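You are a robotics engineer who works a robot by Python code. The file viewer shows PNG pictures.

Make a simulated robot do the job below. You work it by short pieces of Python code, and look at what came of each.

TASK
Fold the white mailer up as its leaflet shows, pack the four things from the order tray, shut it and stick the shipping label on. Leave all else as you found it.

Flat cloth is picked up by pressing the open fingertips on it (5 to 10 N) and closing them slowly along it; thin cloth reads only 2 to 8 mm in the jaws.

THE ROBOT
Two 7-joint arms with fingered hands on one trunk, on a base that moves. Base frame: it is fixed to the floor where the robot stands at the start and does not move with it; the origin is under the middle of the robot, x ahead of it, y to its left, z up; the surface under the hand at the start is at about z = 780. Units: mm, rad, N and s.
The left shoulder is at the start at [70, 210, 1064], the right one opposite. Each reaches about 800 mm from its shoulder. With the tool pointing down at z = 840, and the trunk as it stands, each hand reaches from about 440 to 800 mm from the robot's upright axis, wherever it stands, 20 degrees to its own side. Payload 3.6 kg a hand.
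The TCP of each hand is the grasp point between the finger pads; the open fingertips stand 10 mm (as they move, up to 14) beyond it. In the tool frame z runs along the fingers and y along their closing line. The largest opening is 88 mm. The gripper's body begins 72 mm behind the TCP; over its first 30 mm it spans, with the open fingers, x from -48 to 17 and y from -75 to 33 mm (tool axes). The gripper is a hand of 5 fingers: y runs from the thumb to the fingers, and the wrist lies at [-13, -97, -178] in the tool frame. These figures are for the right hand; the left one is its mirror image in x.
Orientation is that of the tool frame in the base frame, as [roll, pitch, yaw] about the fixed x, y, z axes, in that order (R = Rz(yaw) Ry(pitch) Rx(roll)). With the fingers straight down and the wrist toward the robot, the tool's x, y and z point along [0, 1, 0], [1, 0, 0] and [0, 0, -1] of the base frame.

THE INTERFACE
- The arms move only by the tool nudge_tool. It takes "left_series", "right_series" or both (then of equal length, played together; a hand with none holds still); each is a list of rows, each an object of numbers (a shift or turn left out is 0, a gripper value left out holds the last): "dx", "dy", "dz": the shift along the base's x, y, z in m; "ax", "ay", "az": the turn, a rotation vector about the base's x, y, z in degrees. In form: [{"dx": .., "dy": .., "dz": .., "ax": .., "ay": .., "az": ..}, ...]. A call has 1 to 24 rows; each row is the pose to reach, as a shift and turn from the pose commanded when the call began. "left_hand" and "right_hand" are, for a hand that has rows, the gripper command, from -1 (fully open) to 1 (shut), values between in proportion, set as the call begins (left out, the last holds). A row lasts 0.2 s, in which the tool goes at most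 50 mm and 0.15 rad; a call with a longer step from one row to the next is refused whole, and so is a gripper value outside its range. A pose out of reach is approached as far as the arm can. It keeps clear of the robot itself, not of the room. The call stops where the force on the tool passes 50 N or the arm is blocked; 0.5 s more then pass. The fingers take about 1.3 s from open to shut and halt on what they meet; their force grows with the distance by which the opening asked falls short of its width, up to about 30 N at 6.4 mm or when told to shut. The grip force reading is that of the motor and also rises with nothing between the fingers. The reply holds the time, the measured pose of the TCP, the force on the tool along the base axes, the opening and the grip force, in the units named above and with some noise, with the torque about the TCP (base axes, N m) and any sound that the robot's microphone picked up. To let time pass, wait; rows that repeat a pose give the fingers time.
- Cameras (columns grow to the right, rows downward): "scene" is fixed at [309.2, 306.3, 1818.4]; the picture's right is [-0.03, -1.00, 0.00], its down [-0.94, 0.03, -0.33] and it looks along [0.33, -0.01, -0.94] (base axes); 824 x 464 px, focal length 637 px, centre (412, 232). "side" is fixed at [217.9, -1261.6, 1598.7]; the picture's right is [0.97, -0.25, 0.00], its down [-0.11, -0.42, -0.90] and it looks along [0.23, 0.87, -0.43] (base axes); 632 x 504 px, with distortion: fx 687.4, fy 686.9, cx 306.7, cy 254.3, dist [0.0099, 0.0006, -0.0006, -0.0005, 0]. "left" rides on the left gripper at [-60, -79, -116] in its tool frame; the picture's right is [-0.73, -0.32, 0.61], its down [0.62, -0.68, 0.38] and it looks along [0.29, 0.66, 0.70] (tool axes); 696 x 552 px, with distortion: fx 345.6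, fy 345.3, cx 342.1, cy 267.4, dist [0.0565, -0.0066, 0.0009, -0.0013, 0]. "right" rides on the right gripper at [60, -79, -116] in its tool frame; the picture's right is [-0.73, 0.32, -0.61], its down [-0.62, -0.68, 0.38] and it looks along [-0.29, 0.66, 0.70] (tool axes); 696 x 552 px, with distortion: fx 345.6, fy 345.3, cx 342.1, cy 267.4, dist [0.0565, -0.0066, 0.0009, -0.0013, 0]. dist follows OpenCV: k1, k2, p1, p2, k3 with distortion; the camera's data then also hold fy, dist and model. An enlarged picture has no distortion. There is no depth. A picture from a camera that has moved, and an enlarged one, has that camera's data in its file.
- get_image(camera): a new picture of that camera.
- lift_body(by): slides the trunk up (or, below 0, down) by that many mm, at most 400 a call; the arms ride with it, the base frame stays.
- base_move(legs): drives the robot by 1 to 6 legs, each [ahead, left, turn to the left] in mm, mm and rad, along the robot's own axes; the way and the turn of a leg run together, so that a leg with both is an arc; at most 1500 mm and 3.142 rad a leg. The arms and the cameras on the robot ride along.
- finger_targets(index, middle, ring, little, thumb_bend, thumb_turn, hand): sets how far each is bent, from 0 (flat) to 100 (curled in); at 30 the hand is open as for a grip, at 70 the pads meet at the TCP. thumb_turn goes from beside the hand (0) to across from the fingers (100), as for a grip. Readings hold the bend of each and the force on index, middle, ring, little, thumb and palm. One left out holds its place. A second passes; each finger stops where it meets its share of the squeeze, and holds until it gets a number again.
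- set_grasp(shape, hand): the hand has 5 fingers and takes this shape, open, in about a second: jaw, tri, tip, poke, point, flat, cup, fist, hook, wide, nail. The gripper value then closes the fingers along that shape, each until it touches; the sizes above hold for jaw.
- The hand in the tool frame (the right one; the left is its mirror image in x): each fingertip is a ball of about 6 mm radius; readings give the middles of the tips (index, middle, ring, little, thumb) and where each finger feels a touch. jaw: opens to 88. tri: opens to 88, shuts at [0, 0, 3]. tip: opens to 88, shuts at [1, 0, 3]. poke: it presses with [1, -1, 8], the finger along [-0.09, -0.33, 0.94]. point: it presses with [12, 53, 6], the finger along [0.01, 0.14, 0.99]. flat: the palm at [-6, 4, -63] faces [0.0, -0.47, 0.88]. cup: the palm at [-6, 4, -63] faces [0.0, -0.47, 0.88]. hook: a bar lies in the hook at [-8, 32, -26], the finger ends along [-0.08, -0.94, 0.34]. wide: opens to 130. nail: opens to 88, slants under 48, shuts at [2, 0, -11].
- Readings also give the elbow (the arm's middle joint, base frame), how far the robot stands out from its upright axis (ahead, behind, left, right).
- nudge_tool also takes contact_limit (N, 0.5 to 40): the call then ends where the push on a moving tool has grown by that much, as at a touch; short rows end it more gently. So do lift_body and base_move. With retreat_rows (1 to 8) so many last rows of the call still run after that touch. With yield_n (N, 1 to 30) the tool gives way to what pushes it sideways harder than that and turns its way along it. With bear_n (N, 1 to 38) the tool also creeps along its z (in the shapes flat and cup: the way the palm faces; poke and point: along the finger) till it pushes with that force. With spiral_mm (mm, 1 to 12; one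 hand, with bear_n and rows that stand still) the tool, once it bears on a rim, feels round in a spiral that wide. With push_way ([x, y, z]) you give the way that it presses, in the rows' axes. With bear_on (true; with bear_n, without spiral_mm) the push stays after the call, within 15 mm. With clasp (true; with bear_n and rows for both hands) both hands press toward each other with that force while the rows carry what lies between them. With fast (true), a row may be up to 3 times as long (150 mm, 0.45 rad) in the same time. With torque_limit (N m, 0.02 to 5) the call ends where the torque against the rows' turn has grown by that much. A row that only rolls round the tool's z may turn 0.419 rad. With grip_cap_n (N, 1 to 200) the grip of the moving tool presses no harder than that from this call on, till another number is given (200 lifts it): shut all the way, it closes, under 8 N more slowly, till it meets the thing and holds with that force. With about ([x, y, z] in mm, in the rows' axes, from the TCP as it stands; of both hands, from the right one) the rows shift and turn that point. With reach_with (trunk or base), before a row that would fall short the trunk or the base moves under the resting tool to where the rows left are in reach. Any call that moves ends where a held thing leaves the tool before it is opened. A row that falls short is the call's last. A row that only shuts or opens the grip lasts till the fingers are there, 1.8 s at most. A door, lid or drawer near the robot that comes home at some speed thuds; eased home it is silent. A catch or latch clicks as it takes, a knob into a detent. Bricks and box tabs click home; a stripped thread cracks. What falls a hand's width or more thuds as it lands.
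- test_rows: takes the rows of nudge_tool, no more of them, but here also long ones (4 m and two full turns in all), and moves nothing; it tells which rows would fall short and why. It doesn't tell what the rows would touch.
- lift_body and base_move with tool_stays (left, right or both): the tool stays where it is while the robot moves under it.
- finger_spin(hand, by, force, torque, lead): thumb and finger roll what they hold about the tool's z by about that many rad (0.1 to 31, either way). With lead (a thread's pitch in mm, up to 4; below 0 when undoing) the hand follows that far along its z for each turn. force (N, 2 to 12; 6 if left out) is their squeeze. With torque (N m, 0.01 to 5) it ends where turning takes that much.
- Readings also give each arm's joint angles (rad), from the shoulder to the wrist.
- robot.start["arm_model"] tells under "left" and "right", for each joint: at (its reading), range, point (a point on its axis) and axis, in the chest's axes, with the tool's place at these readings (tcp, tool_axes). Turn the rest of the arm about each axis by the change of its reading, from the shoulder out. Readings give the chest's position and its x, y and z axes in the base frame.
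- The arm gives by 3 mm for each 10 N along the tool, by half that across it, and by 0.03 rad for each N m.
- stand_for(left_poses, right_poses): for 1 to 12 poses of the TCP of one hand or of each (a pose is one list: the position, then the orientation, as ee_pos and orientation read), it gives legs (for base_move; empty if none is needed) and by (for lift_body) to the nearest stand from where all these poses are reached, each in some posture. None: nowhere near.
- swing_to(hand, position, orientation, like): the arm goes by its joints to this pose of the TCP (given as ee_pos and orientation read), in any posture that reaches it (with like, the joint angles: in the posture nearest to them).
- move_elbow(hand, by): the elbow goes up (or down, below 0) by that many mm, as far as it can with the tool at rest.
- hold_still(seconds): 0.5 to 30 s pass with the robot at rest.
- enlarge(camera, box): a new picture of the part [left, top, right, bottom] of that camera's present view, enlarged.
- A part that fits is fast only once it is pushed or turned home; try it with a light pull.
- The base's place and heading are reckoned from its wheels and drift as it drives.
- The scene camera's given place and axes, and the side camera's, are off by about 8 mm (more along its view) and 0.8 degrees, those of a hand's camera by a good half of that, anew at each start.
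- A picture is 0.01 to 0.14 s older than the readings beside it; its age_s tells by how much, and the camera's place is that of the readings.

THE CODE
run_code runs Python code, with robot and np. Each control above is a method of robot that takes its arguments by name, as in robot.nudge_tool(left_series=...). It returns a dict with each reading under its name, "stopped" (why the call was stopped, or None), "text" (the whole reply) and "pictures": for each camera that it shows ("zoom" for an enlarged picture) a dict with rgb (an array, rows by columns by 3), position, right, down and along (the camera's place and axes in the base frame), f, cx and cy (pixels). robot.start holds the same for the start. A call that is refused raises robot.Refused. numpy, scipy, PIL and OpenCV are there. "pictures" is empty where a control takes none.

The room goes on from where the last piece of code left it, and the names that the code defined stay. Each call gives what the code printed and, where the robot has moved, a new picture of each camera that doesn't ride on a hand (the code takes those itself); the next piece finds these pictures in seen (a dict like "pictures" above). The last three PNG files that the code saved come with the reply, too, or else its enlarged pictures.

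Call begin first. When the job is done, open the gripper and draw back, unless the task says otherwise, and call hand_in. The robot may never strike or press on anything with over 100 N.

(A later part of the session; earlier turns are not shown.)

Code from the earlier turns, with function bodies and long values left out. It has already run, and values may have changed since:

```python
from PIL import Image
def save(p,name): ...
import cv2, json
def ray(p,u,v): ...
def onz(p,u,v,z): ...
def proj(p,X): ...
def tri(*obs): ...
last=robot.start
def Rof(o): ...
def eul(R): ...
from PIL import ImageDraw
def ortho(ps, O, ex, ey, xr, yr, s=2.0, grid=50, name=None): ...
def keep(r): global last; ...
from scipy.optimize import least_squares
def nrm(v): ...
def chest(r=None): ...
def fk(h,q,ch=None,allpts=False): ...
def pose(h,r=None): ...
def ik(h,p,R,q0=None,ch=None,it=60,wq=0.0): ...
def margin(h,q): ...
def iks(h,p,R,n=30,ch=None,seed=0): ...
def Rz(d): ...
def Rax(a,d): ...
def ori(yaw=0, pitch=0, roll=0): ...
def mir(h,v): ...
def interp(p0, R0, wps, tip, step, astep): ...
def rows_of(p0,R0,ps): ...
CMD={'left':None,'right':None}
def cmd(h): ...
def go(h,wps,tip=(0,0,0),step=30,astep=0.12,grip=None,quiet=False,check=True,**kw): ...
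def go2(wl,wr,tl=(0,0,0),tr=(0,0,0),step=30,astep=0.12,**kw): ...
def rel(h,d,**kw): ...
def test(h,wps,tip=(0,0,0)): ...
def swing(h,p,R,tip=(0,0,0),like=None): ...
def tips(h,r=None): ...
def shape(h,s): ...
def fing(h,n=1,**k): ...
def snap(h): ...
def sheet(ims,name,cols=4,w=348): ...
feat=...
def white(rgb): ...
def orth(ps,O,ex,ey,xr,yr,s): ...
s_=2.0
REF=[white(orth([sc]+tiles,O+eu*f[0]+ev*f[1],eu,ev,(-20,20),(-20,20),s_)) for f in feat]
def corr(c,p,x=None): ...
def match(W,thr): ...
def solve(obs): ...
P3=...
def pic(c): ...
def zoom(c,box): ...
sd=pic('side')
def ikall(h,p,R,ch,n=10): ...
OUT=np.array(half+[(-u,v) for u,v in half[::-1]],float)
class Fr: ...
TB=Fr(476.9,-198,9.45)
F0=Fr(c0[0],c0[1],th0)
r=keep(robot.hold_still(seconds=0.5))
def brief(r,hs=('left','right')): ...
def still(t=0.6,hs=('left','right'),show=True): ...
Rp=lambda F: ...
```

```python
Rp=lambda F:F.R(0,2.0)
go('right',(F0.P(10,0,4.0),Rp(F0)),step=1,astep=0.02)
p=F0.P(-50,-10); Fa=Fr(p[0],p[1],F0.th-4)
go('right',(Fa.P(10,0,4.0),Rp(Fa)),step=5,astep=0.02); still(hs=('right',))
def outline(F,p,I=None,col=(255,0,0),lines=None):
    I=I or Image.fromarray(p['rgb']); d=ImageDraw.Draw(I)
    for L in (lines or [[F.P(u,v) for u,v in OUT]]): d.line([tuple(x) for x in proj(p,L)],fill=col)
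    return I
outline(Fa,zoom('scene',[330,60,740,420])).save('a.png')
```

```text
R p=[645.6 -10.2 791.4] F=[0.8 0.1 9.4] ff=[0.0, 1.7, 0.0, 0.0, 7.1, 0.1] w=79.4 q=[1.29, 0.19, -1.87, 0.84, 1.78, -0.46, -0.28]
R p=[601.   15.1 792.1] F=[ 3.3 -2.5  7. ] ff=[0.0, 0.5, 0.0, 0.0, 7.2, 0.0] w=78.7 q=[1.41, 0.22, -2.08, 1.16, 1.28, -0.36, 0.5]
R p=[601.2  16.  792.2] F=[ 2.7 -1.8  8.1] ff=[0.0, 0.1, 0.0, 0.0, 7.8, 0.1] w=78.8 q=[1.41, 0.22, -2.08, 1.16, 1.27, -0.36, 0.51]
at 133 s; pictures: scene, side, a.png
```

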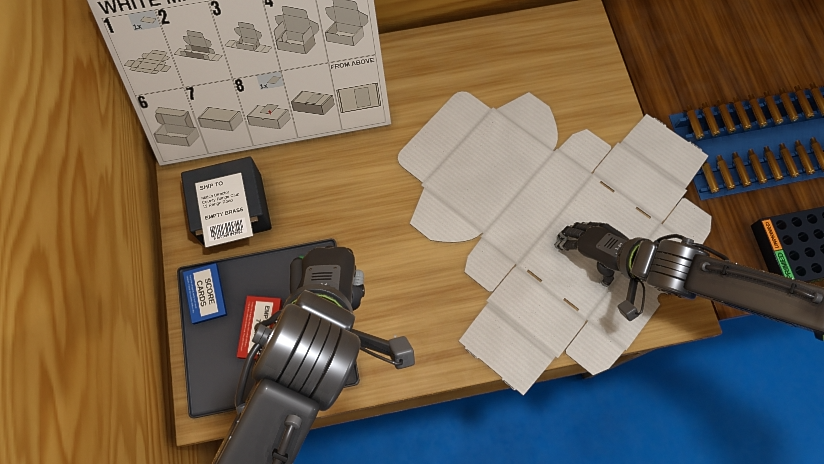

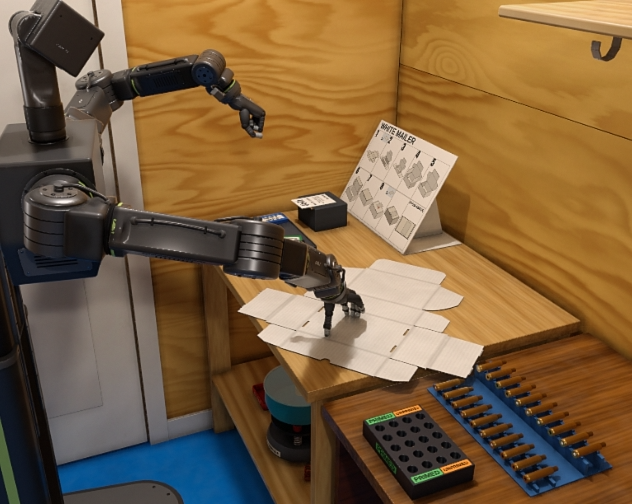

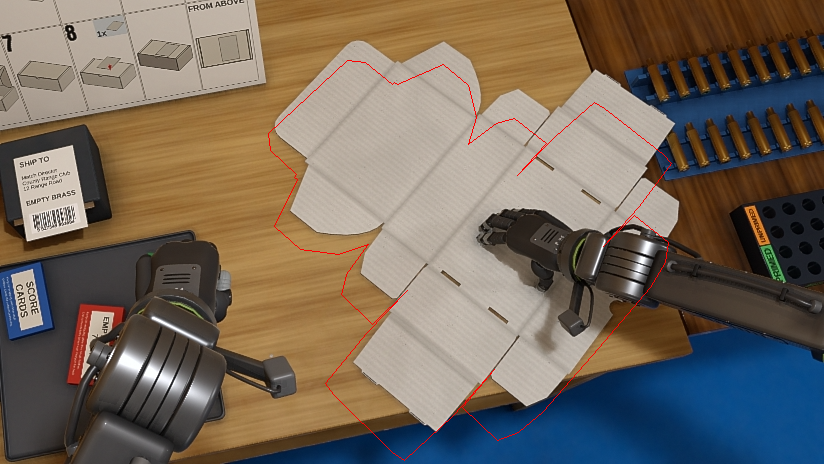

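```python
rel('right',[0,0,50],quiet=True)
r=fing('right',2,index=5,middle=12,ring=5,little=0,thumb_bend=0,thumb_turn=0); print(r['right_fingertips'],r['right_bend'])
TP=np.array(r['right_fingertips'][1])
R=F0.R(0,-10)
go('right',[(F0.P(0,40,40),R),(F0.P(0,40,14),R)],tip=TP)
r=go('right',(F0.P(0,40,0),R),tip=TP,step=3,contact_limit=4); print(tips('right'),r['right_touch'] if 'right_touch' in r else '')
rel('right',[0,0,-1.5]); r=still(hs=('right',)); print(r.get('right_touch'))
```

```text
[[9.2, 75.3, -14.4], [-8.3, 75.0, -3.2], [-27.0, 76.5, -14.9], [-45.3, 65.1, -31.8], [90.0, -39.5, -74.9]] [5.0, 12.0, 6.0, 0.0, 0.0, 0.0]
R p=[608.6 -23.8 808.2] F=[-0.5  0.  -1. ] ff=[0.1, 0.0, 0.1, 0.0, 0.0, 0.0] w=138.0 q=[1.42, 0.22, -2.0, 1.01, 1.72, -0.64, -0.05]
R p=[608.8 -21.1 794.9] F=[0.8 0.3 2.7] ff=[0.0, 2.6, 0.0, 0.0, 0.0, 0.0] w=138.0 q=[1.39, 0.2, -1.99, 0.99, 1.71, -0.61, -0.05]
[[654.6  42.4 796.1]
 [666.4  28.3 787.8]
 [681.3  18.2 796.7]
 [689.2  -0.4 815.2]
 [524.8  19.8 875.8]] [None, [-8.6, 78.2, -1.3], None, None, None]
R p=[607.9 -23.2 794.1] F=[-1.4 -1.4  3.4] ff=[0.0, 2.7, 0.0, 0.0, 0.0, 0.1] w=138.0 q=[1.39, 0.21, -1.99, 0.99, 1.71, -0.61, -0.06]
R p=[608.8 -22.1 793. ] F=[-0.6 -0.1  2.9] ff=[0.0, 5.6, 0.0, 0.1, 0.0, 0.0] w=138.0 q=[1.39, 0.21, -2.0, 0.99, 1.7, -0.61, -0.05]
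[None, [-8.8, 77.9, -2.0], None, None, None]
at 143 s; pictures: scene, side
```

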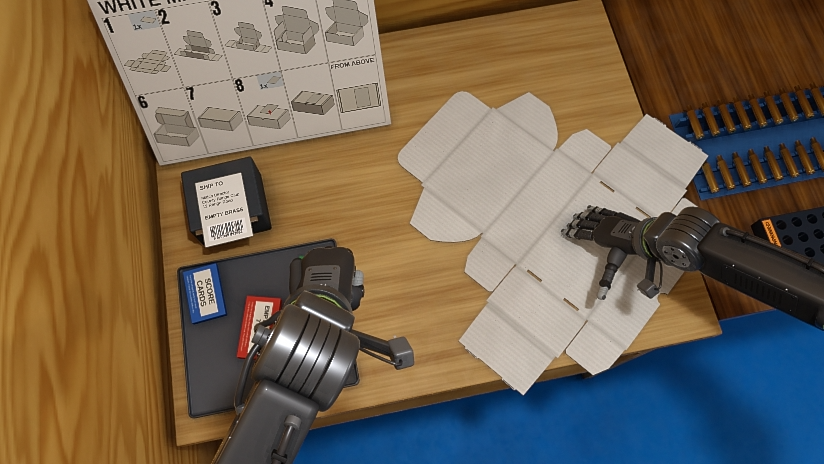

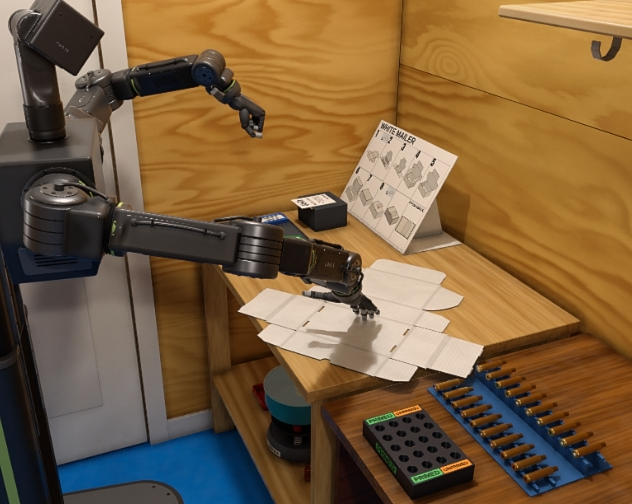

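```python
for k in range(2):
    rel('right',-F0.u*20,step=4); r=still(hs=('right',)); print(r.get('right_touch'))
outline(F0,zoom('scene',[330,60,740,420])).save('a.png')
```

```text
R p=[594.  -10.7 793.4] F=[ 0.4 -1.9  3.2] ff=[0.0, 3.1, 0.0, 0.1, 0.0, 0.0] w=138.0 q=[1.42, 0.2, -2.04, 1.07, 1.62, -0.58, 0.09]
R p=[592.7  -8.5 791.6] F=[0.3 0.1 0.6] ff=[0.0, 0.7, 0.0, 0.0, 0.0, 0.0] w=138.0 q=[1.41, 0.2, -2.04, 1.07, 1.64, -0.59, 0.07]
[None, [-3.5, 81.1, -4.8], None, None, None]
R p=[576.9   4.7 791.7] F=[ 0.8 -0.2 -0.5] ff=[0.0, 0.1, 0.0, 0.0, 0.1, 0.0] w=137.9 q=[1.44, 0.19, -2.07, 1.14, 1.56, -0.57, 0.2]
R p=[576.8   4.9 791.8] F=[ 0.2 -0.2 -0.1] ff=[0.0, 0.0, 0.0, 0.0, 0.0, 0.0] w=137.9 q=[1.44, 0.19, -2.07, 1.14, 1.56, -0.57, 0.2]
None
at 147 s; pictures: scene, side, a.png
```

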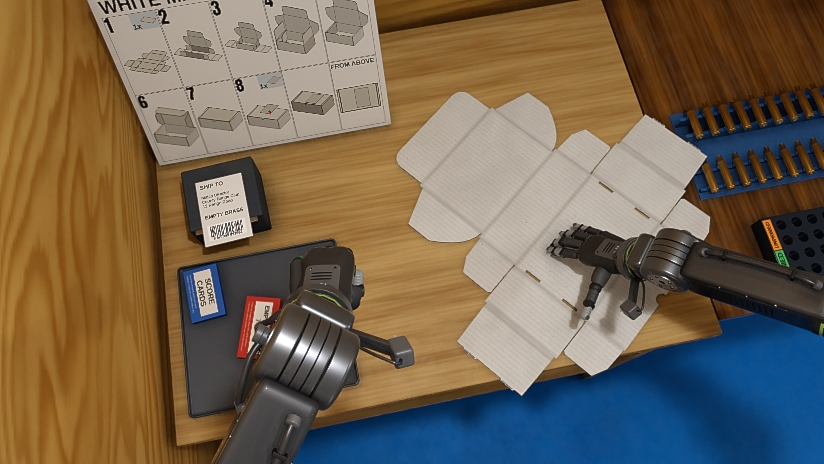

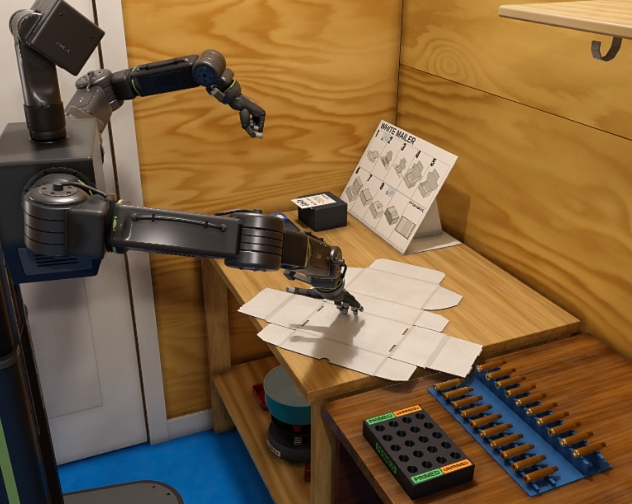

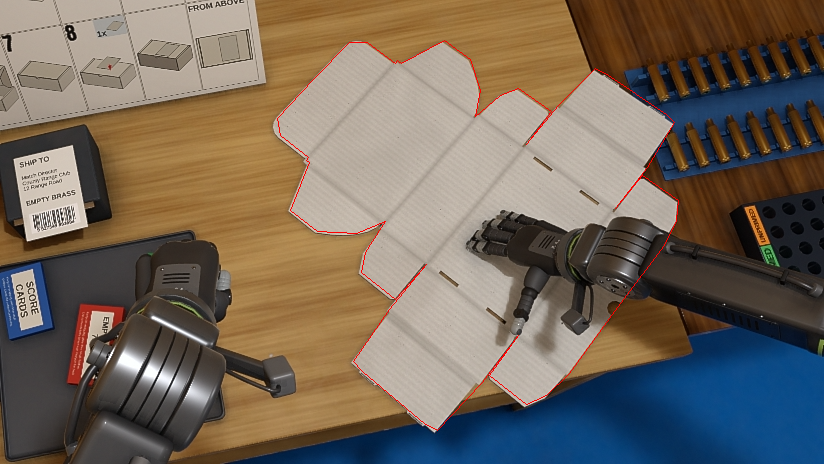

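```python
print(last['right_bend'],last['right_fingertips']); print(tips('right'))
for k in range(3):
    rel('right',[0,0,-1.5],quiet=True); r=still(hs=('right',)); print(r.get('right_touch'),r['right_bend'],r['right_fingertips'][1],tips('right')[1])
```

```text
[4.0, 10.0, 5.0, 0.0, 0.0, 0.0] [[9.1, 76.5, -14.1], [-0.7, 75.7, -11.1], [-27.0, 76.5, -14.9], [-45.3, 65.1, -31.8], [89.9, -39.9, -75.5]]
[[622.6  68.5 792.2]
 [628.9  60.9 789.4]
 [649.3  44.2 793. ]
 [657.2  25.8 811.7]
 [492.9  46.4 873.1]]
R p=[577.7   4.4 791. ] F=[-0.4 -0.5  1.9] ff=[0.1, 2.4, 0.1, 0.0, 0.0, 0.0] w=137.9 q=[1.43, 0.19, -2.07, 1.13, 1.56, -0.57, 0.2]
[None, [-1.8, 81.1, -7.7], None, None, None] [4.0, 10.0, 5.0, 0.0, 0.0, 0.0] [-0.7, 75.7, -11.1] [629.8  60.4 789.1]
R p=[577.6   4.6 790.5] F=[-1.2 -1.1  3.4] ff=[0.0, 4.0, 0.0, 0.0, 0.0, 0.1] w=137.9 q=[1.43, 0.19, -2.07, 1.13, 1.56, -0.56, 0.2]
[None, [-3.2, 81.2, -6.9], None, None, None] [4.0, 10.0, 5.0, 0.0, 0.0, 0.0] [-0.7, 75.7, -11.1] [629.6  60.7 788.9]
R p=[577.2   5.1 789.4] F=[-1.7 -1.8  5.2] ff=[0.0, 6.2, 0.0, 0.0, 0.0, 0.0] w=137.9 q=[1.43, 0.19, -2.07, 1.13, 1.55, -0.56, 0.2]
[None, [-3.2, 82.1, -8.5], None, None, None] [4.0, 10.0, 5.0, 0.0, 0.0, 0.0] [-0.7, 75.7, -11.1] [629.3  61.1 788.3]
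at 150 s; pictures: scene, side
```

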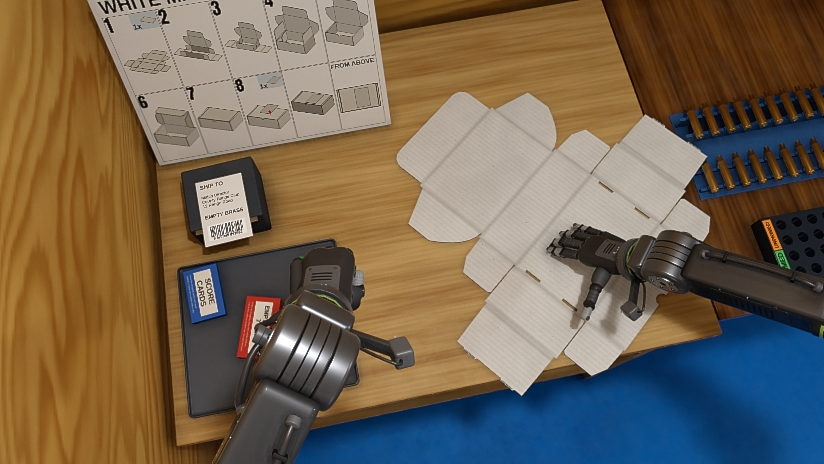

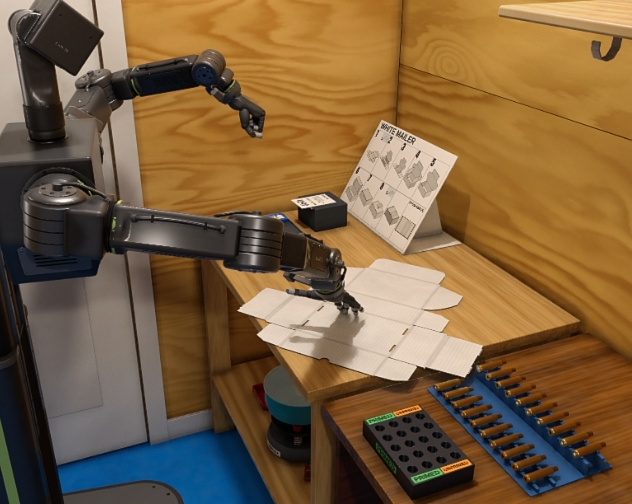

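```python
r=rel('right',-F0.u*24,step=3,bear_n=5); print(r.get('right_touch'),r['right_bend'],r['right_fingertips'][1],tips('right')[1])
outline(F0,zoom('scene',[330,60,740,420])).save('a.png')
```

```text
R p=[561.7  20.9 787. ] F=[ 2.4 -2.   5.2] ff=[0.1, 5.4, 0.0, 0.0, 0.1, 0.0] w=138.1 q=[1.44, 0.17, -2.1, 1.2, 1.46, -0.55, 0.36]
[None, [-5.5, 84.1, -9.6], None, None, None] [4.0, 8.0, 5.0, 0.0, 0.0, 0.0] [-3.7, 79.7, -13.8] [619.3  77.8 787.7]
at 152 s; pictures: scene, side, a.png
```

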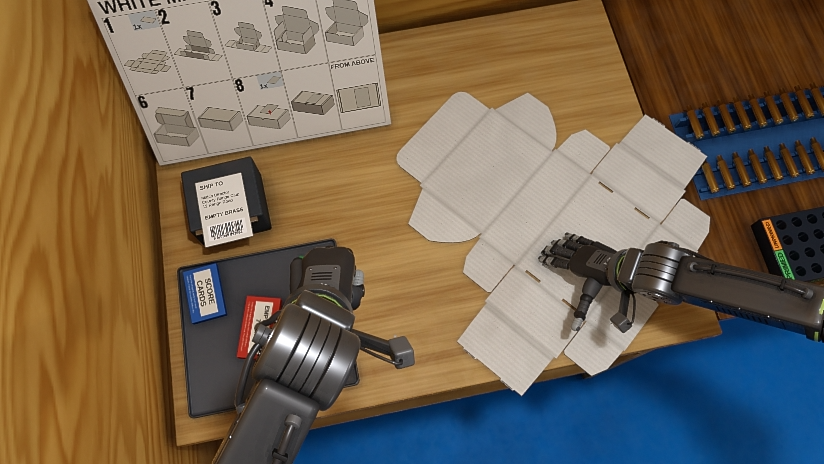

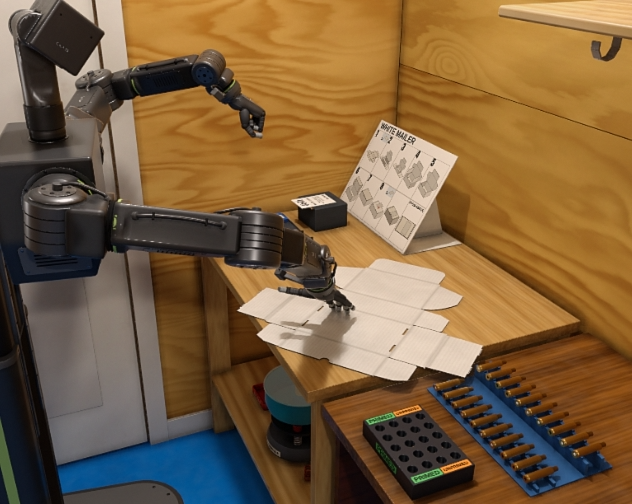

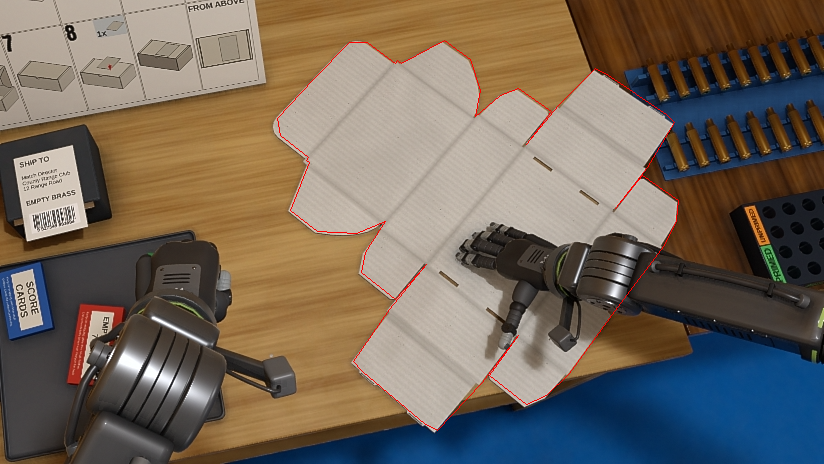

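```python
CMD['right']=None
rel('right',[0,0,60],quiet=True)
go('right',([560,-120,930],ori(10)))
shape('right','nail');shape('right','nail')
ims=[]
def grip(h,g,n=1,**k):
    r=keep(robot.nudge_tool(**{h+'_series':[{'dx':0}]*n,h+'_hand':g},**k)); return r
for g in (-1,-0.1,0.2,0.5,0.8,1):
    r=grip('right',g); r=grip('right',g); print(g,r['right_grip_width'],r['right_fingertips'][0],r['right_fingertips'][4],r['right_bend'])
    if g in(-0.1,0.5,1):
        uv=proj(sd,pose('right')[0]+[0,0,20])[0]; ims.append(zoom('side',[uv[0]-53,uv[1]-42,uv[0]+53,uv[1]+42])['rgb']); ims.append(zoom('right',[230,190,480,450])['rgb'])
sheet(ims[0::2]+ims[1::2],'a.png',cols=3,w=450)
```

```text
R p=[ 559.6 -120.7  928. ] F=[ 0.3 -0.3  0.4] ff=[0.0, 0.1, 0.0, 0.1, 0.0, 0.0] w=138.0 q=[1.72, 0.69, -2.01, 1.85, 0.93, -0.92, 1.28]
-1 77.9 [-0.8, 48.8, 1.8] [0.7, -50.7, 1.4] [30.0, 93.0, 95.0, 96.0, 34.0, 98.0]
-0.1 48.2 [-0.5, 30.7, -10.8] [0.7, -29.7, -9.6] [55.0, 93.0, 95.0, 96.0, 38.0, 100.0]
0.2 33.8 [1.7, 22.4, -10.8] [1.0, -23.8, -10.7] [63.0, 93.0, 95.0, 96.0, 43.0, 100.0]
0.5 22.1 [1.9, 17.0, -9.2] [1.7, -18.8, -11.7] [71.0, 93.0, 95.0, 96.0, 50.0, 100.0]
0.8 8.2 [2.9, 11.2, -9.4] [2.3, -10.9, -12.6] [73.0, 93.0, 95.0, 96.0, 50.0, 100.0]
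1 0.1 [3.8, 2.5, -10.8] [1.6, -4.5, -12.6] [76.0, 100.0, 100.0, 100.0, 57.0, 100.0]
at 166 s; pictures: scene, side, a.png
```

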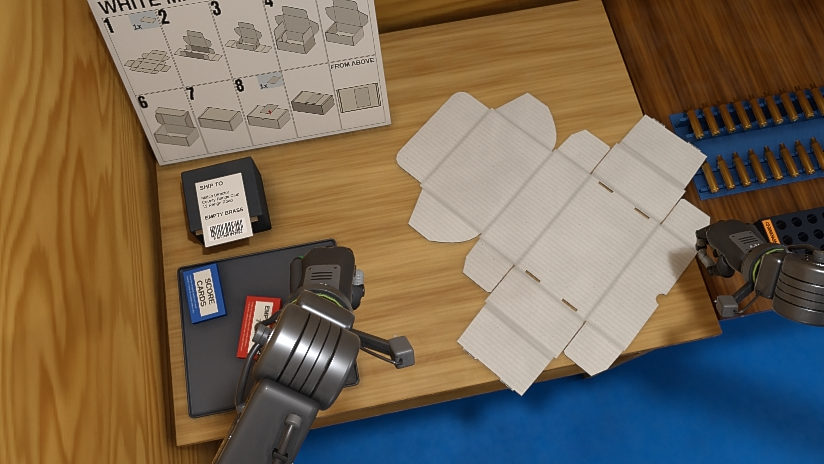

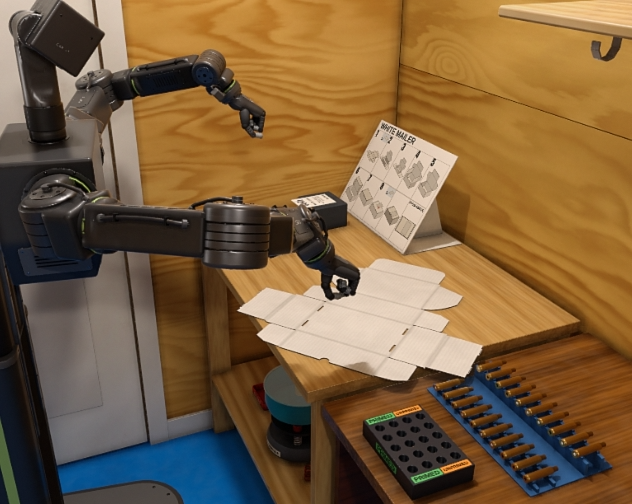

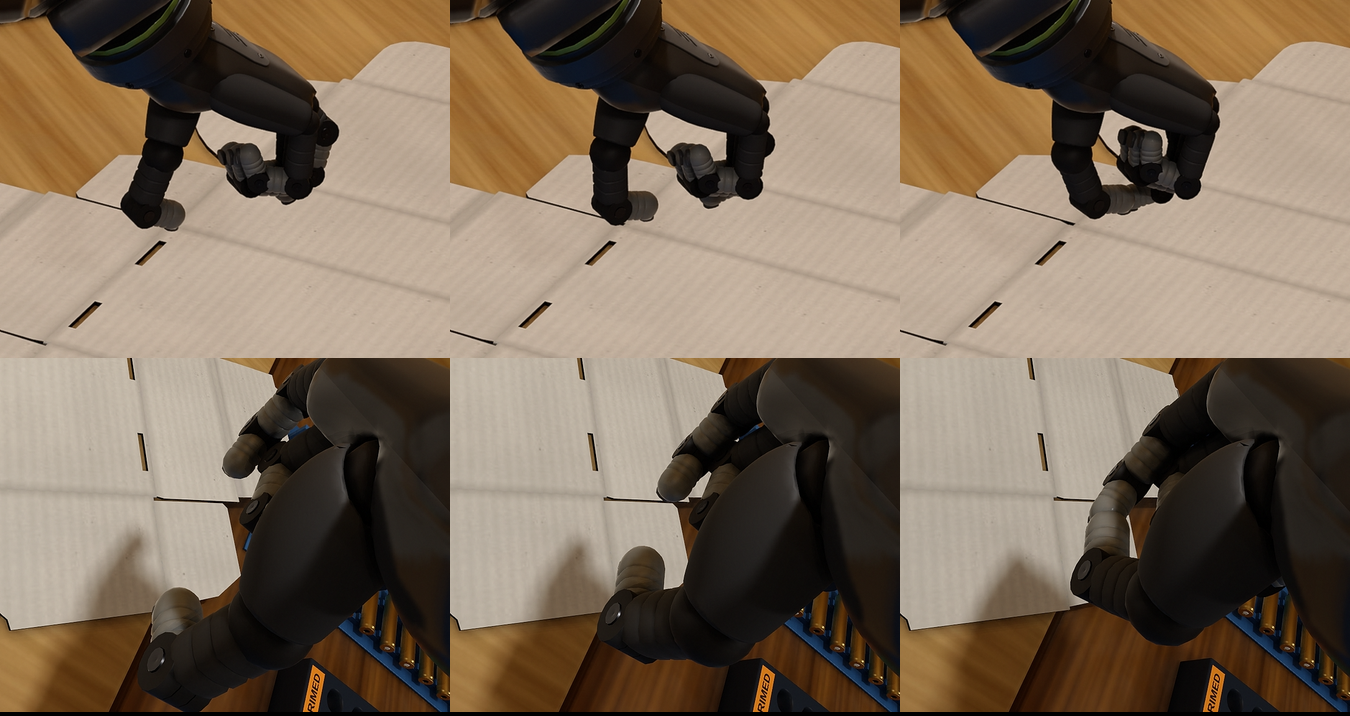

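```python
def fitblank(p,F,idx=None,W=12,z=782.8,show=False):
    src=[];dst=[]
    for k in (idx if idx is not None else range(len(feat))):
        X0=F.P(*featL[k]); X0[2]=z
        im=orth(p,X0,F.u,F.v,(-20-W,20+W),(-20-W,20+W),s_)
        if (im.max(2)<45).mean()>0.15: continue
        m=cv2.matchTemplate(white(im),cv2.GaussianBlur(REF[k],(0,0),1.0),cv2.TM_CCOEFF_NORMED); _,mx,_,loc=cv2.minMaxLoc(m)
        if mx<0.75 or min(loc)==0 or max(loc)==m.shape[0]-1: continue
        src.append(featL[k]); dst.append((X0+F.u*(loc[0]/s_-W)+F.v*(W-loc[1]/s_))[:2])
    src=np.array(src);dst=np.array(dst)
    if len(src)<2: print('fit failed'); return F
    S=least_squares(lambda x:(np.array([Fr(*x).P(*s)[:2] for s in src])-dst).ravel(),[F.o[0],F.o[1],F.th],loss='cauchy')
    G=Fr(*S.x); print(G,len(src),'res',np.median(abs(S.fun)).round(2)); return G
featL=np.c_[(P3-F0.o)@F0.u,(P3-F0.o)@F0.v]
F=fitblank(zoom('scene',[330,60,740,420]),F0)
shape('right','poke'); r=shape('right','poke'); print(r['right_fingertips'])
PK=np.array(r['right_fingertips'][0])
X=F.P(190,86); print(X,TB.L(X))
test('right',[(X+[0,0,80],ori(10,20)),(X+[0,0,6],ori(10,20))],tip=PK)
test('right',[(X+[0,0,80],ori(10,0)),(X+[0,0,6],ori(10,0))],tip=PK)
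```

```text
Fr(636.2,1.3,47.50) 24 res 0.24
[[2.0, -0.1, 2.2], [-7.5, -2.8, -39.8], [-20.7, -5.6, -46.1], [-31.1, -7.5, -52.2], [6.0, -1.8, -34.0]]
[834.4 -63.7 782.8] [-73.8 374.7   0. ]
right hand would fall short: row 1, 2 (row 1: the arm is stretched; short by 61.0 mm and 0.07 rad; no clear posture reaches the last pose from here; it does with the base 100.0 mm ahead and 0.0 to the left and the trunk moved by -150.0; with reach_with the robot looks for a place from which the rows are in reach)
right fingertips at the last pose, as now bent (base frame): [[833.0, -64.0, 787.0], [818.0, -77.0, 826.0], [816.0, -90.0, 830.0], [815.0, -101.0, 836.0], [818.0, -62.0, 820.0]]
right hand would fall short: row 1, 2 (row 1: the arm is stretched; short by 97.0 mm and 0.0 rad; no clear posture reaches the last pose from here; it does with the base 200.0 mm ahead and 0.0 to the left; with reach_with the robot looks for a place from which the rows are in reach)
right fingertips at the last pose, as now bent (base frame): [[833.0, -64.0, 787.0], [832.0, -74.0, 829.0], [832.0, -87.0, 835.0], [833.0, -97.0, 841.0], [831.0, -60.0, 823.0]]
at 169 s; pictures: scene, side, 201_zoom.png
```

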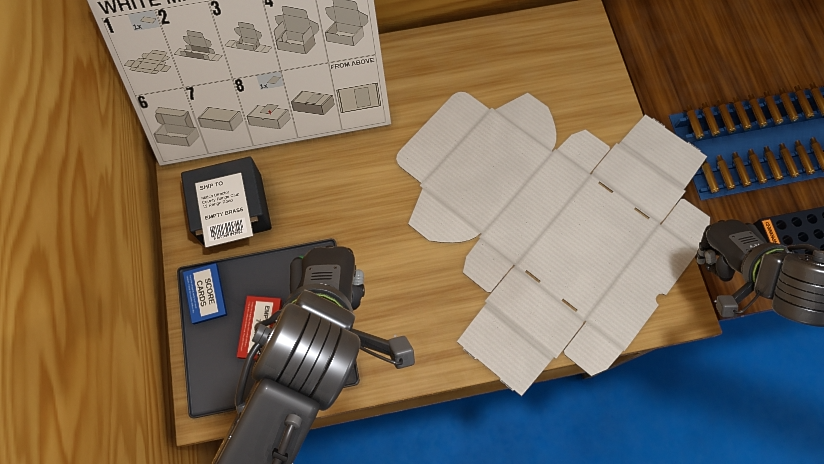

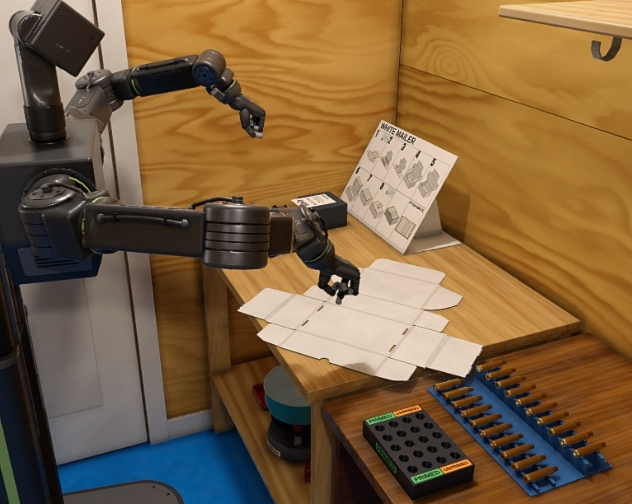

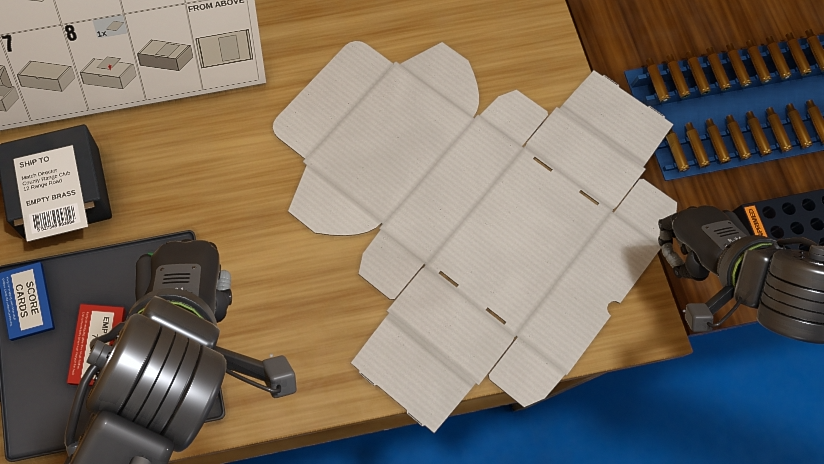

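```python
shape('right','point'); r=shape('right','point'); print(r['right_fingertips'])
PT=np.array(r['right_fingertips'][0])
rel('right',[60,0,100],quiet=True); rel('left',[0,0,50],quiet=True)
keep(robot.lift_body(by=-160)); CMD['left']=CMD['right']=None
X=F.P(192,88); R=ori(10,22)
r=test('right',[(X+[0,0,80],R),(X+[0,0,3],R)],tip=PT)
if 'every row' in r['text']:
    go('right',[(X+[0,0,80],R),(X+[0,0,14],R)],tip=PT)
    r=go('right',(X+[0,0,-2],R),tip=PT,step=2,contact_limit=2); print(tips('right'),r.get('right_touch'))
    save(zoom('scene',[560,90,720,180]),'a.png')
```

```text
[[12.0, 52.6, 0.4], [-7.7, -6.4, -47.9], [-21.0, -8.2, -53.1], [-31.1, -7.9, -56.4], [15.0, 25.7, -22.6]]
every row is in reach
right fingertips at the last pose, as now bent (base frame): [[836.0, -65.0, 784.0], [769.0, -97.0, 807.0], [768.0, -111.0, 811.0], [768.0, -121.0, 814.0], [804.0, -68.0, 796.0]]
R p=[790.2 -86.2 777.4] F=[ 0.7 -0.9  0.3] ff=[0.0, 0.0, 0.0, 0.0, 0.1, 0.1] w=0.1 q=[1.48, 0.16, -1.92, 0.66, 1.03, -0.37, 0.91]
R p=[791.2 -85.4 766.6] F=[-0.1  1.3  0.5] ff=[0.1, 0.1, 0.0, 0.0, 0.3, 0.0] w=0.1 q=[1.45, 0.14, -1.91, 0.62, 1.03, -0.35, 0.89]
stopped in row 8 (right hand): the force on the tool changed by as much as was asked; the commanded pose now lies on the row's line, as far along as the tool got
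[[ 836.9  -64.7  786.5]
 [ 769.2  -97.4  808.6]
 [ 768.  -111.1  812.7]
 [ 768.9 -121.2  815.9]
 [ 804.   -68.1  797.8]] [None, None, None, None, [12.6, 4.8, -15.5]]
at 181 s; pictures: scene, side, a.png
```

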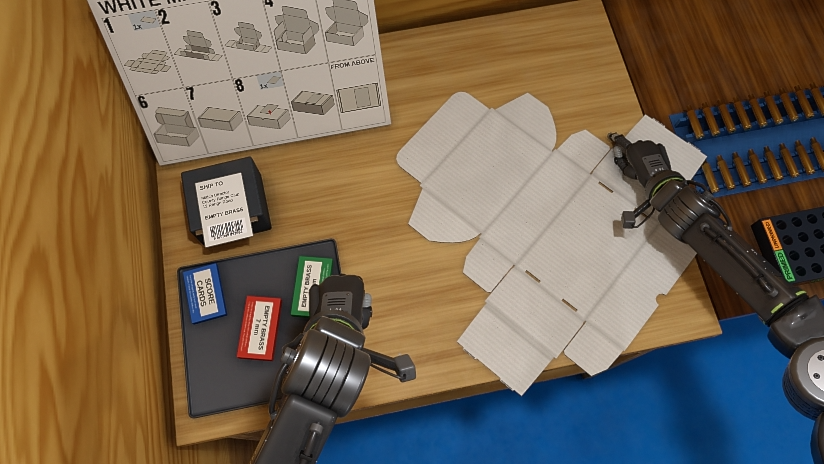

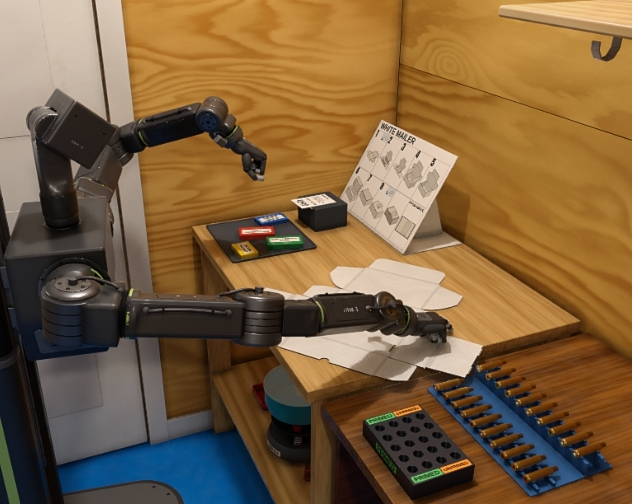

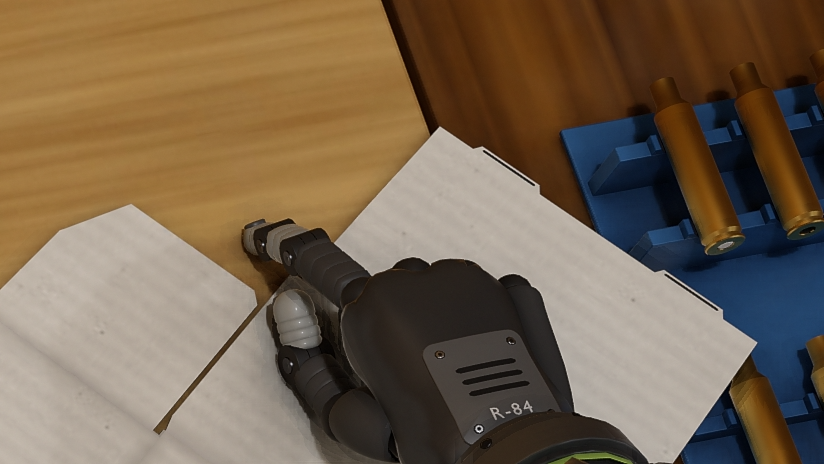

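```python
rel('right',[0,0,35],quiet=True)
r=fing('right',2,thumb_bend=30,thumb_turn=0); PT=np.array(r['right_fingertips'][0]); print(r['right_fingertips'])
R=ori(10,17); X=F.P(190,90)
go('right',[(X+[0,0,14],R)],tip=PT)
r=go('right',(X+[0,0,-2],R),tip=PT,step=2,contact_limit=2); print(tips('right')[0],r.get('right_touch'))
zt=tips('right')[0][2]
X=F.P(135,90); X[2]=zt
r=go('right',(X,R),tip=PT,step=4); print(tips('right')[0],r.get('right_touch'))
p=F.P(-48,0); Fg=Fr(p[0],p[1],F.th+3)
z=zoom('scene',[330,60,740,420]); F=fitblank(z,Fg,W=25); outline(F,z).save('a.png')
```

```text
[[11.5, 52.3, 0.4], [-7.7, -6.4, -47.9], [-21.0, -8.2, -53.1], [-31.1, -7.9, -56.4], [91.1, -24.5, -66.3]]
R p=[790.2 -80.5 782.1] F=[ 0.7  0.2 -0.2] ff=[0.0, 0.0, 0.0, 0.1, 0.1, 0.0] w=114.2 q=[1.47, 0.09, -1.84, 0.53, 1.28, -0.46, 0.6]
R p=[789.9 -81.7 768. ] F=[-0.8  1.1  1. ] ff=[1.7, 0.0, 0.1, 0.0, 0.1, 0.1] w=114.7 q=[1.44, 0.07, -1.82, 0.47, 1.29, -0.43, 0.55]
stopped in row 8 (right hand): the force on the tool changed by as much as was asked; the commanded pose now lies on the row's line, as far along as the tool got
[838.1 -61.5 784.3] [[12.1, 51.7, 3.9], None, None, None, None]
R p=[749.9 -42.9 769.7] F=[ 0.8  0.5 -0.5] ff=[0.7, 0.1, 0.0, 0.0, 0.0, 0.0] w=114.6 q=[1.51, 0.19, -1.9, 0.91, 0.89, -0.57, 1.1]
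[798.2 -22.5 785.6] [[14.2, 49.7, 2.1], None, None, None, None]
Fr(601.8,28.4,48.89) 19 res 0.28
at 191 s; pictures: scene, side, a.png
```

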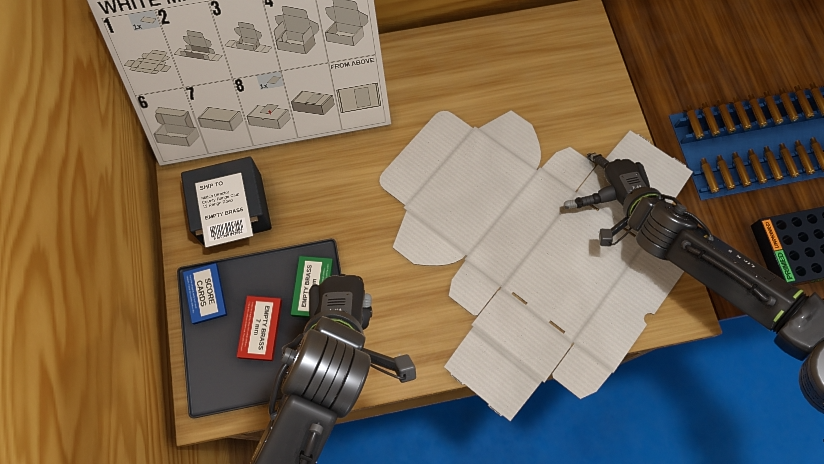

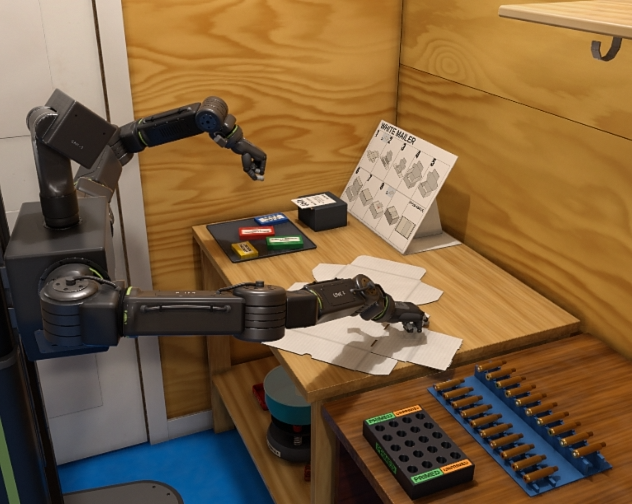

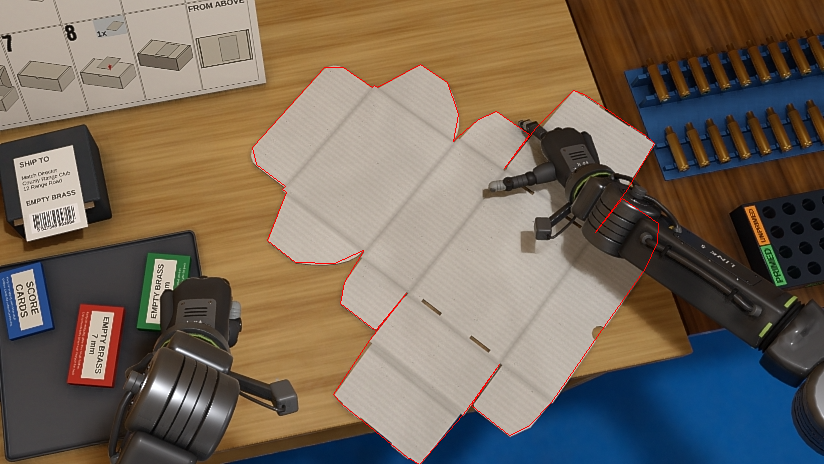

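```python
from matplotlib.path import Path as MP
```

```text
Traceback (most recent call last):
  File "code26", line 2, in <module>
    from matplotlib.path import Path as MP
ModuleNotFoundError: No module named 'matplotlib'
at 191 s; pictures: none, as the robot has not moved
```

```python
g=np.array([(u,v) for u in np.arange(-275,276,15.) for v in np.arange(-145,361,15.) if cv2.pointPolygonTest(OUT.astype(np.float32),(float(u),float(v)),False)>0]); com=g.mean(0); cr=np.linalg.norm(g-com,axis=1).mean(); print(com,cr)
def pushsim(F,c,path,com=com,cr=cr):
    x=np.array([F.o[0],F.o[1],F.th]); out=[]
    for tgt in path:
        for k in range(3):
            G=Fr(*x); C=G.P(*com)[:2]; P=G.P(*c)[:2]; r=P-C; n=np.array([-r[1],r[0]])
            f=np.linalg.solve(np.eye(2)+np.outer(n,n)/cr**2,(tgt-P)/(3-k)); w=n@f/cr**2
            th=x[2]+np.degrees(w); G2=Fr(0,0,th); o=C+f-G2.P(*com)[:2]; x=np.r_[o,th]
        out.append((x.copy(),np.degrees(np.arctan2(-f@G.v[:2],-f@G.u[:2]))))
    return out
def bez(a,m,b,n=12): return [(1-t)**2*a+2*t*(1-t)*m+t*t*b for t in np.linspace(0,1,n+1)[1:]]
c1=TB.P(-280,88); F1=Fr(c1[0],c1[1],9.45); cN=(183,80)
a=F.P(*cN)[:2]; b=F1.P(*cN)[:2]; print(a,b,F1)
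for off in (-60,-30,0,30,60):
    o=pushsim(F,cN,bez(a,(a+b)/2+[0,off],b)); print(off,o[-1][0],np.array([t[1] for t in o]))
```

```text
[-1.4 70. ] 170.197029018649
[792.3 -31.7] [626.7 -74.7] Fr(517.7,92.6,9.45)
-60 [485.5  66.5  21.4] [78.6 76.8 73.4 68.8 63.2 57.  50.6 44.4 38.8 33.9 29.8 26.3]
-30 [483.3  64.3  22.3] [55.6 55.5 54.9 54.1 53.  51.7 50.2 48.5 46.8 45.1 43.4 41.7]
0 [481.1  62.   23.2] [35.4 37.4 39.4 41.7 44.1 46.8 49.7 52.8 56.2 59.9 63.8 68.1]
30 [479.1  59.8  24. ] [20.8 24.  27.6 31.7 36.6 42.3 49.  57.  66.3 76.8 88.2 99.7]
60 [477.1  57.7  24.9] [ 10.8  14.4  18.7  23.8  30.2  38.2  48.3  61.   76.2  92.8 108.6 122. ]
at 191 s; pictures: none, as the robot has not moved
```

```python
q=last['right_joint angles']; print(fk('right',q)[0],fk('left',q)[0],fk('left',q)[1].round(2),fk('right',q)[1].round(2))
def pole(Fa,Fb):
    Rm=Rz(Fb.th-Fa.th)[:2,:2]; return np.linalg.solve(np.eye(2)-Rm,Fb.o[:2]-Rm@Fa.o[:2])
PL=pole(F,F1); print(PL,F.L([*PL,783]))
shape('left','poke'); r=shape('left','poke'); PKL=np.array(r['left_fingertips'][0]); print(PKL)
for q in iks('left',np.array([560,300,950.]),ori(-10),n=20)[:8]: print(np.round(q,2).tolist(),fk('left',q,None,True)[2][3],margin('left',q).min().round(2))
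```

```text
[748.  -43.3 771.6] [748.2  44.3 771.5] [[ 0.2  0.9  0.3]
 [ 1.  -0.2 -0.1]
 [ 0.   0.3 -1. ]] [[-0.2  0.9  0.3]
 [ 1.   0.2  0.1]
 [-0.   0.3 -1. ]]
[649.4 177.7] [-62.3 143.9   0.2]
[-2.1  0.6  2.7]
[-0.8, 2.09, 0.9, 1.76, 1.63, -0.95, 0.5] [ 207.6  465.2 1129.2] 0.35
[-0.65, 2.18, 0.67, 1.76, -1.4, 0.82, -2.66] [ 203.2  452.6 1159.7] 0.35
[2.37, 1.03, -2.29, 1.76, 1.65, -0.92, 0.5] [ 206.6  463.1 1135.2] 0.28
[-0.48, 2.37, 0.35, 1.76, 2.0, -0.6, 0.38] [ 200.2  417.6 1210.3] 0.2
[2.5, -0.25, 2.49, 1.76, -1.75, -0.81, -1.44] [ 268.8  152.  1250.7] 0.07
[2.53, -0.22, 2.53, 1.76, 1.35, 0.77, 1.72] [ 265.1  160.  1255.8] 0.04
[2.54, 0.92, -2.56, 1.76, 1.79, -0.77, 0.47] [ 202.   445.9 1171.9] 0.01
[2.35, -0.4, 2.26, 1.76, 1.58, 1.03, 1.68] [ 290.3  112.3 1214.6] 0.0
at 193 s; pictures: scene, side
```

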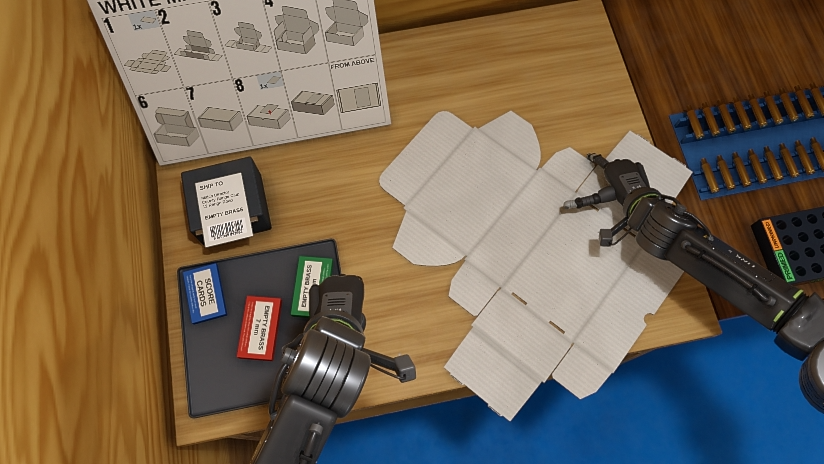

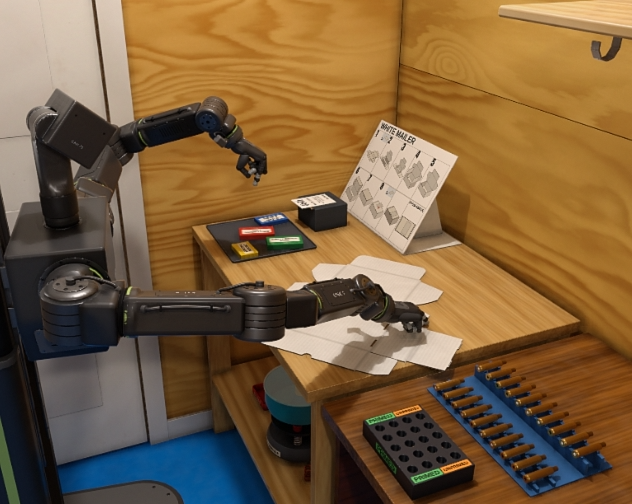

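```python
def jpath(h,q1,n=8,q0=None):
    q0=np.array(q0 if q0 is not None else last[h+'_joint angles'])
    for t in np.linspace(0,1,n):
        P,R,pts,_=fk(h,q0+(np.array(q1)-q0)*t,None,True); print(P,'elbow',pts[3],'wrist',pts[5])
tp=np.array([480,300,1010.]);R=ori(-15)
q,e,a=ik('left',tp,R,[2.4,1.23,-2.13,2.09,1.59,-1.07,0.52]); print(np.round(q,2).tolist(),e,a); jpath('left',q)
```

```text
[2.49, 1.25, -2.09, 1.96, 1.69, -1.22, 0.44] 0.0001636275237020259 3.0473326475361215e-05
[ 478.1  379.5 1010.9] elbow [ 130.1  505.6 1089.3] wrist [ 380.9  392.  1188.6]
[ 460.4  409.8 1003.7] elbow [ 101.5  512.7 1075.4] wrist [ 360.7  425.5 1179.7]
[453.7 414.  988. ] elbow [  91.2  516.8 1051.4] wrist [ 352.6  444.3 1161.3]
[459.4 392.8 974.7] elbow [ 100.5  517.3 1030.3] wrist [ 359.4  442.  1144.2]
[471.  355.5 971.5] elbow [ 123.4  514.4 1023.3] wrist [ 375.4  419.9 1138.4]
[480.3 317.5 978.5] elbow [ 148.2  508.7 1036.4] wrist [ 390.2  386.4 1146.7]
[483.4 295.  992. ] elbow [ 162.2  501.4 1067.9] wrist [ 395.9  354.4 1165.1]
[ 480.  300. 1010.] elbow [ 155.2  494.  1109.4] wrist [ 389.6  337.2 1187.8]
at 193 s; pictures: none, as the robot has not moved
```

```python
swing('left',tp,R,like=q)
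R=ori(-25,0); X=np.r_[PL,782.8]
go('left',[(X+[0,0,100],R),(X+[0,0,16],R)],tip=PKL)
r=go('left',(X+[0,0,0],R),tip=PKL,step=2,contact_limit=3); rel('left',[0,0,-0.8],quiet=True); still(); print(tips('left')[0])
def Fmid(Fa,d,PL):
    o=Rz(d)[:2,:2]@(Fa.o[:2]-PL)+PL; return Fr(*o,Fa.th+d)
cN=F.L(tips('right')[0])[:2]; print(cN)
Rr=pose('right')[1]
def arcpts(d0,d1,n): return [(np.r_[Fmid(F,d,PL).P(cN[0],cN[1]+(-8 if d<-3 else 0))[:2],zt+0.3],Rr) for d in np.linspace(d0,d1,n)]
r=go('right',arcpts(-1,-20,20),tip=PT,step=6); still()
z=zoom('scene',[330,60,740,420]); Fb=fitblank(z,Fmid(F,-20,PL),W=25); outline(Fb,z).save('a.png')
```

```text
L p=[ 478.7  300.2 1009.6] F=[0.1 0.2 0.3] ff=[0.1, 0.1, 0.0, 0.1, 0.0, 0.0] w=0.0 q=[2.18, 1.31, -1.79, 2.02, 1.58, -1.26, 0.47]
L p=[650.6 178.7 801.7] F=[-0.4  0.2  0.4] ff=[0.0, 0.0, 0.0, 0.0, 0.0, 0.1] w=0.0 q=[1.62, 0.68, -1.87, 1.37, 1.45, -0.69, 0.35]
L p=[651.5 179.3 792.4] F=[0.1 0.5 1.2] ff=[0.7, 0.1, 0.1, 0.1, 0.1, 0.0] w=0.0 q=[1.6, 0.68, -1.87, 1.36, 1.44, -0.67, 0.35]
stopped in row 8 (left hand): the force on the tool changed by as much as was asked; the commanded pose now lies on the row's line, as far along as the tool got
L p=[651.4 179.  792.9] F=[-0.3  0.5  2.8] ff=[2.9, 0.0, 0.1, 0.0, 0.0, 0.0] w=0.0 q=[1.6, 0.68, -1.87, 1.36, 1.43, -0.67, 0.36]
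R p=[750.  -42.7 769.6] F=[0.1 0.1 0.6] ff=[0.7, 0.0, 0.1, 0.0, 0.1, 0.0] w=114.4 q=[1.44, 0.17, -1.86, 0.85, 0.82, -0.55, 1.1]
[652.2 176.1 791. ]
[181.3  91.1]
R p=[666.7 -85.6 771.2] F=[0.3 0.1 2. ] ff=[1.8, 0.1, 0.1, 0.1, 0.0, 0.1] w=114.7 q=[1.46, 0.52, -1.84, 1.48, 0.5, -0.78, 1.4]
L p=[650.3 179.4 791.3] F=[ 0.2 -0.2  0.6] ff=[0.9, 0.1, 0.0, 0.0, 0.1, 0.0] w=0.0 q=[1.6, 0.68, -1.87, 1.36, 1.43, -0.68, 0.35]
R p=[666.6 -85.6 771.3] F=[0.7 0.2 1.7] ff=[1.5, 0.0, 0.0, 0.0, 0.0, 0.0] w=114.7 q=[1.46, 0.52, -1.84, 1.48, 0.5, -0.78, 1.4]
Fr(555.7,48.6,29.69) 2 res 0.03
at 210 s; pictures: scene, side, a.png
```

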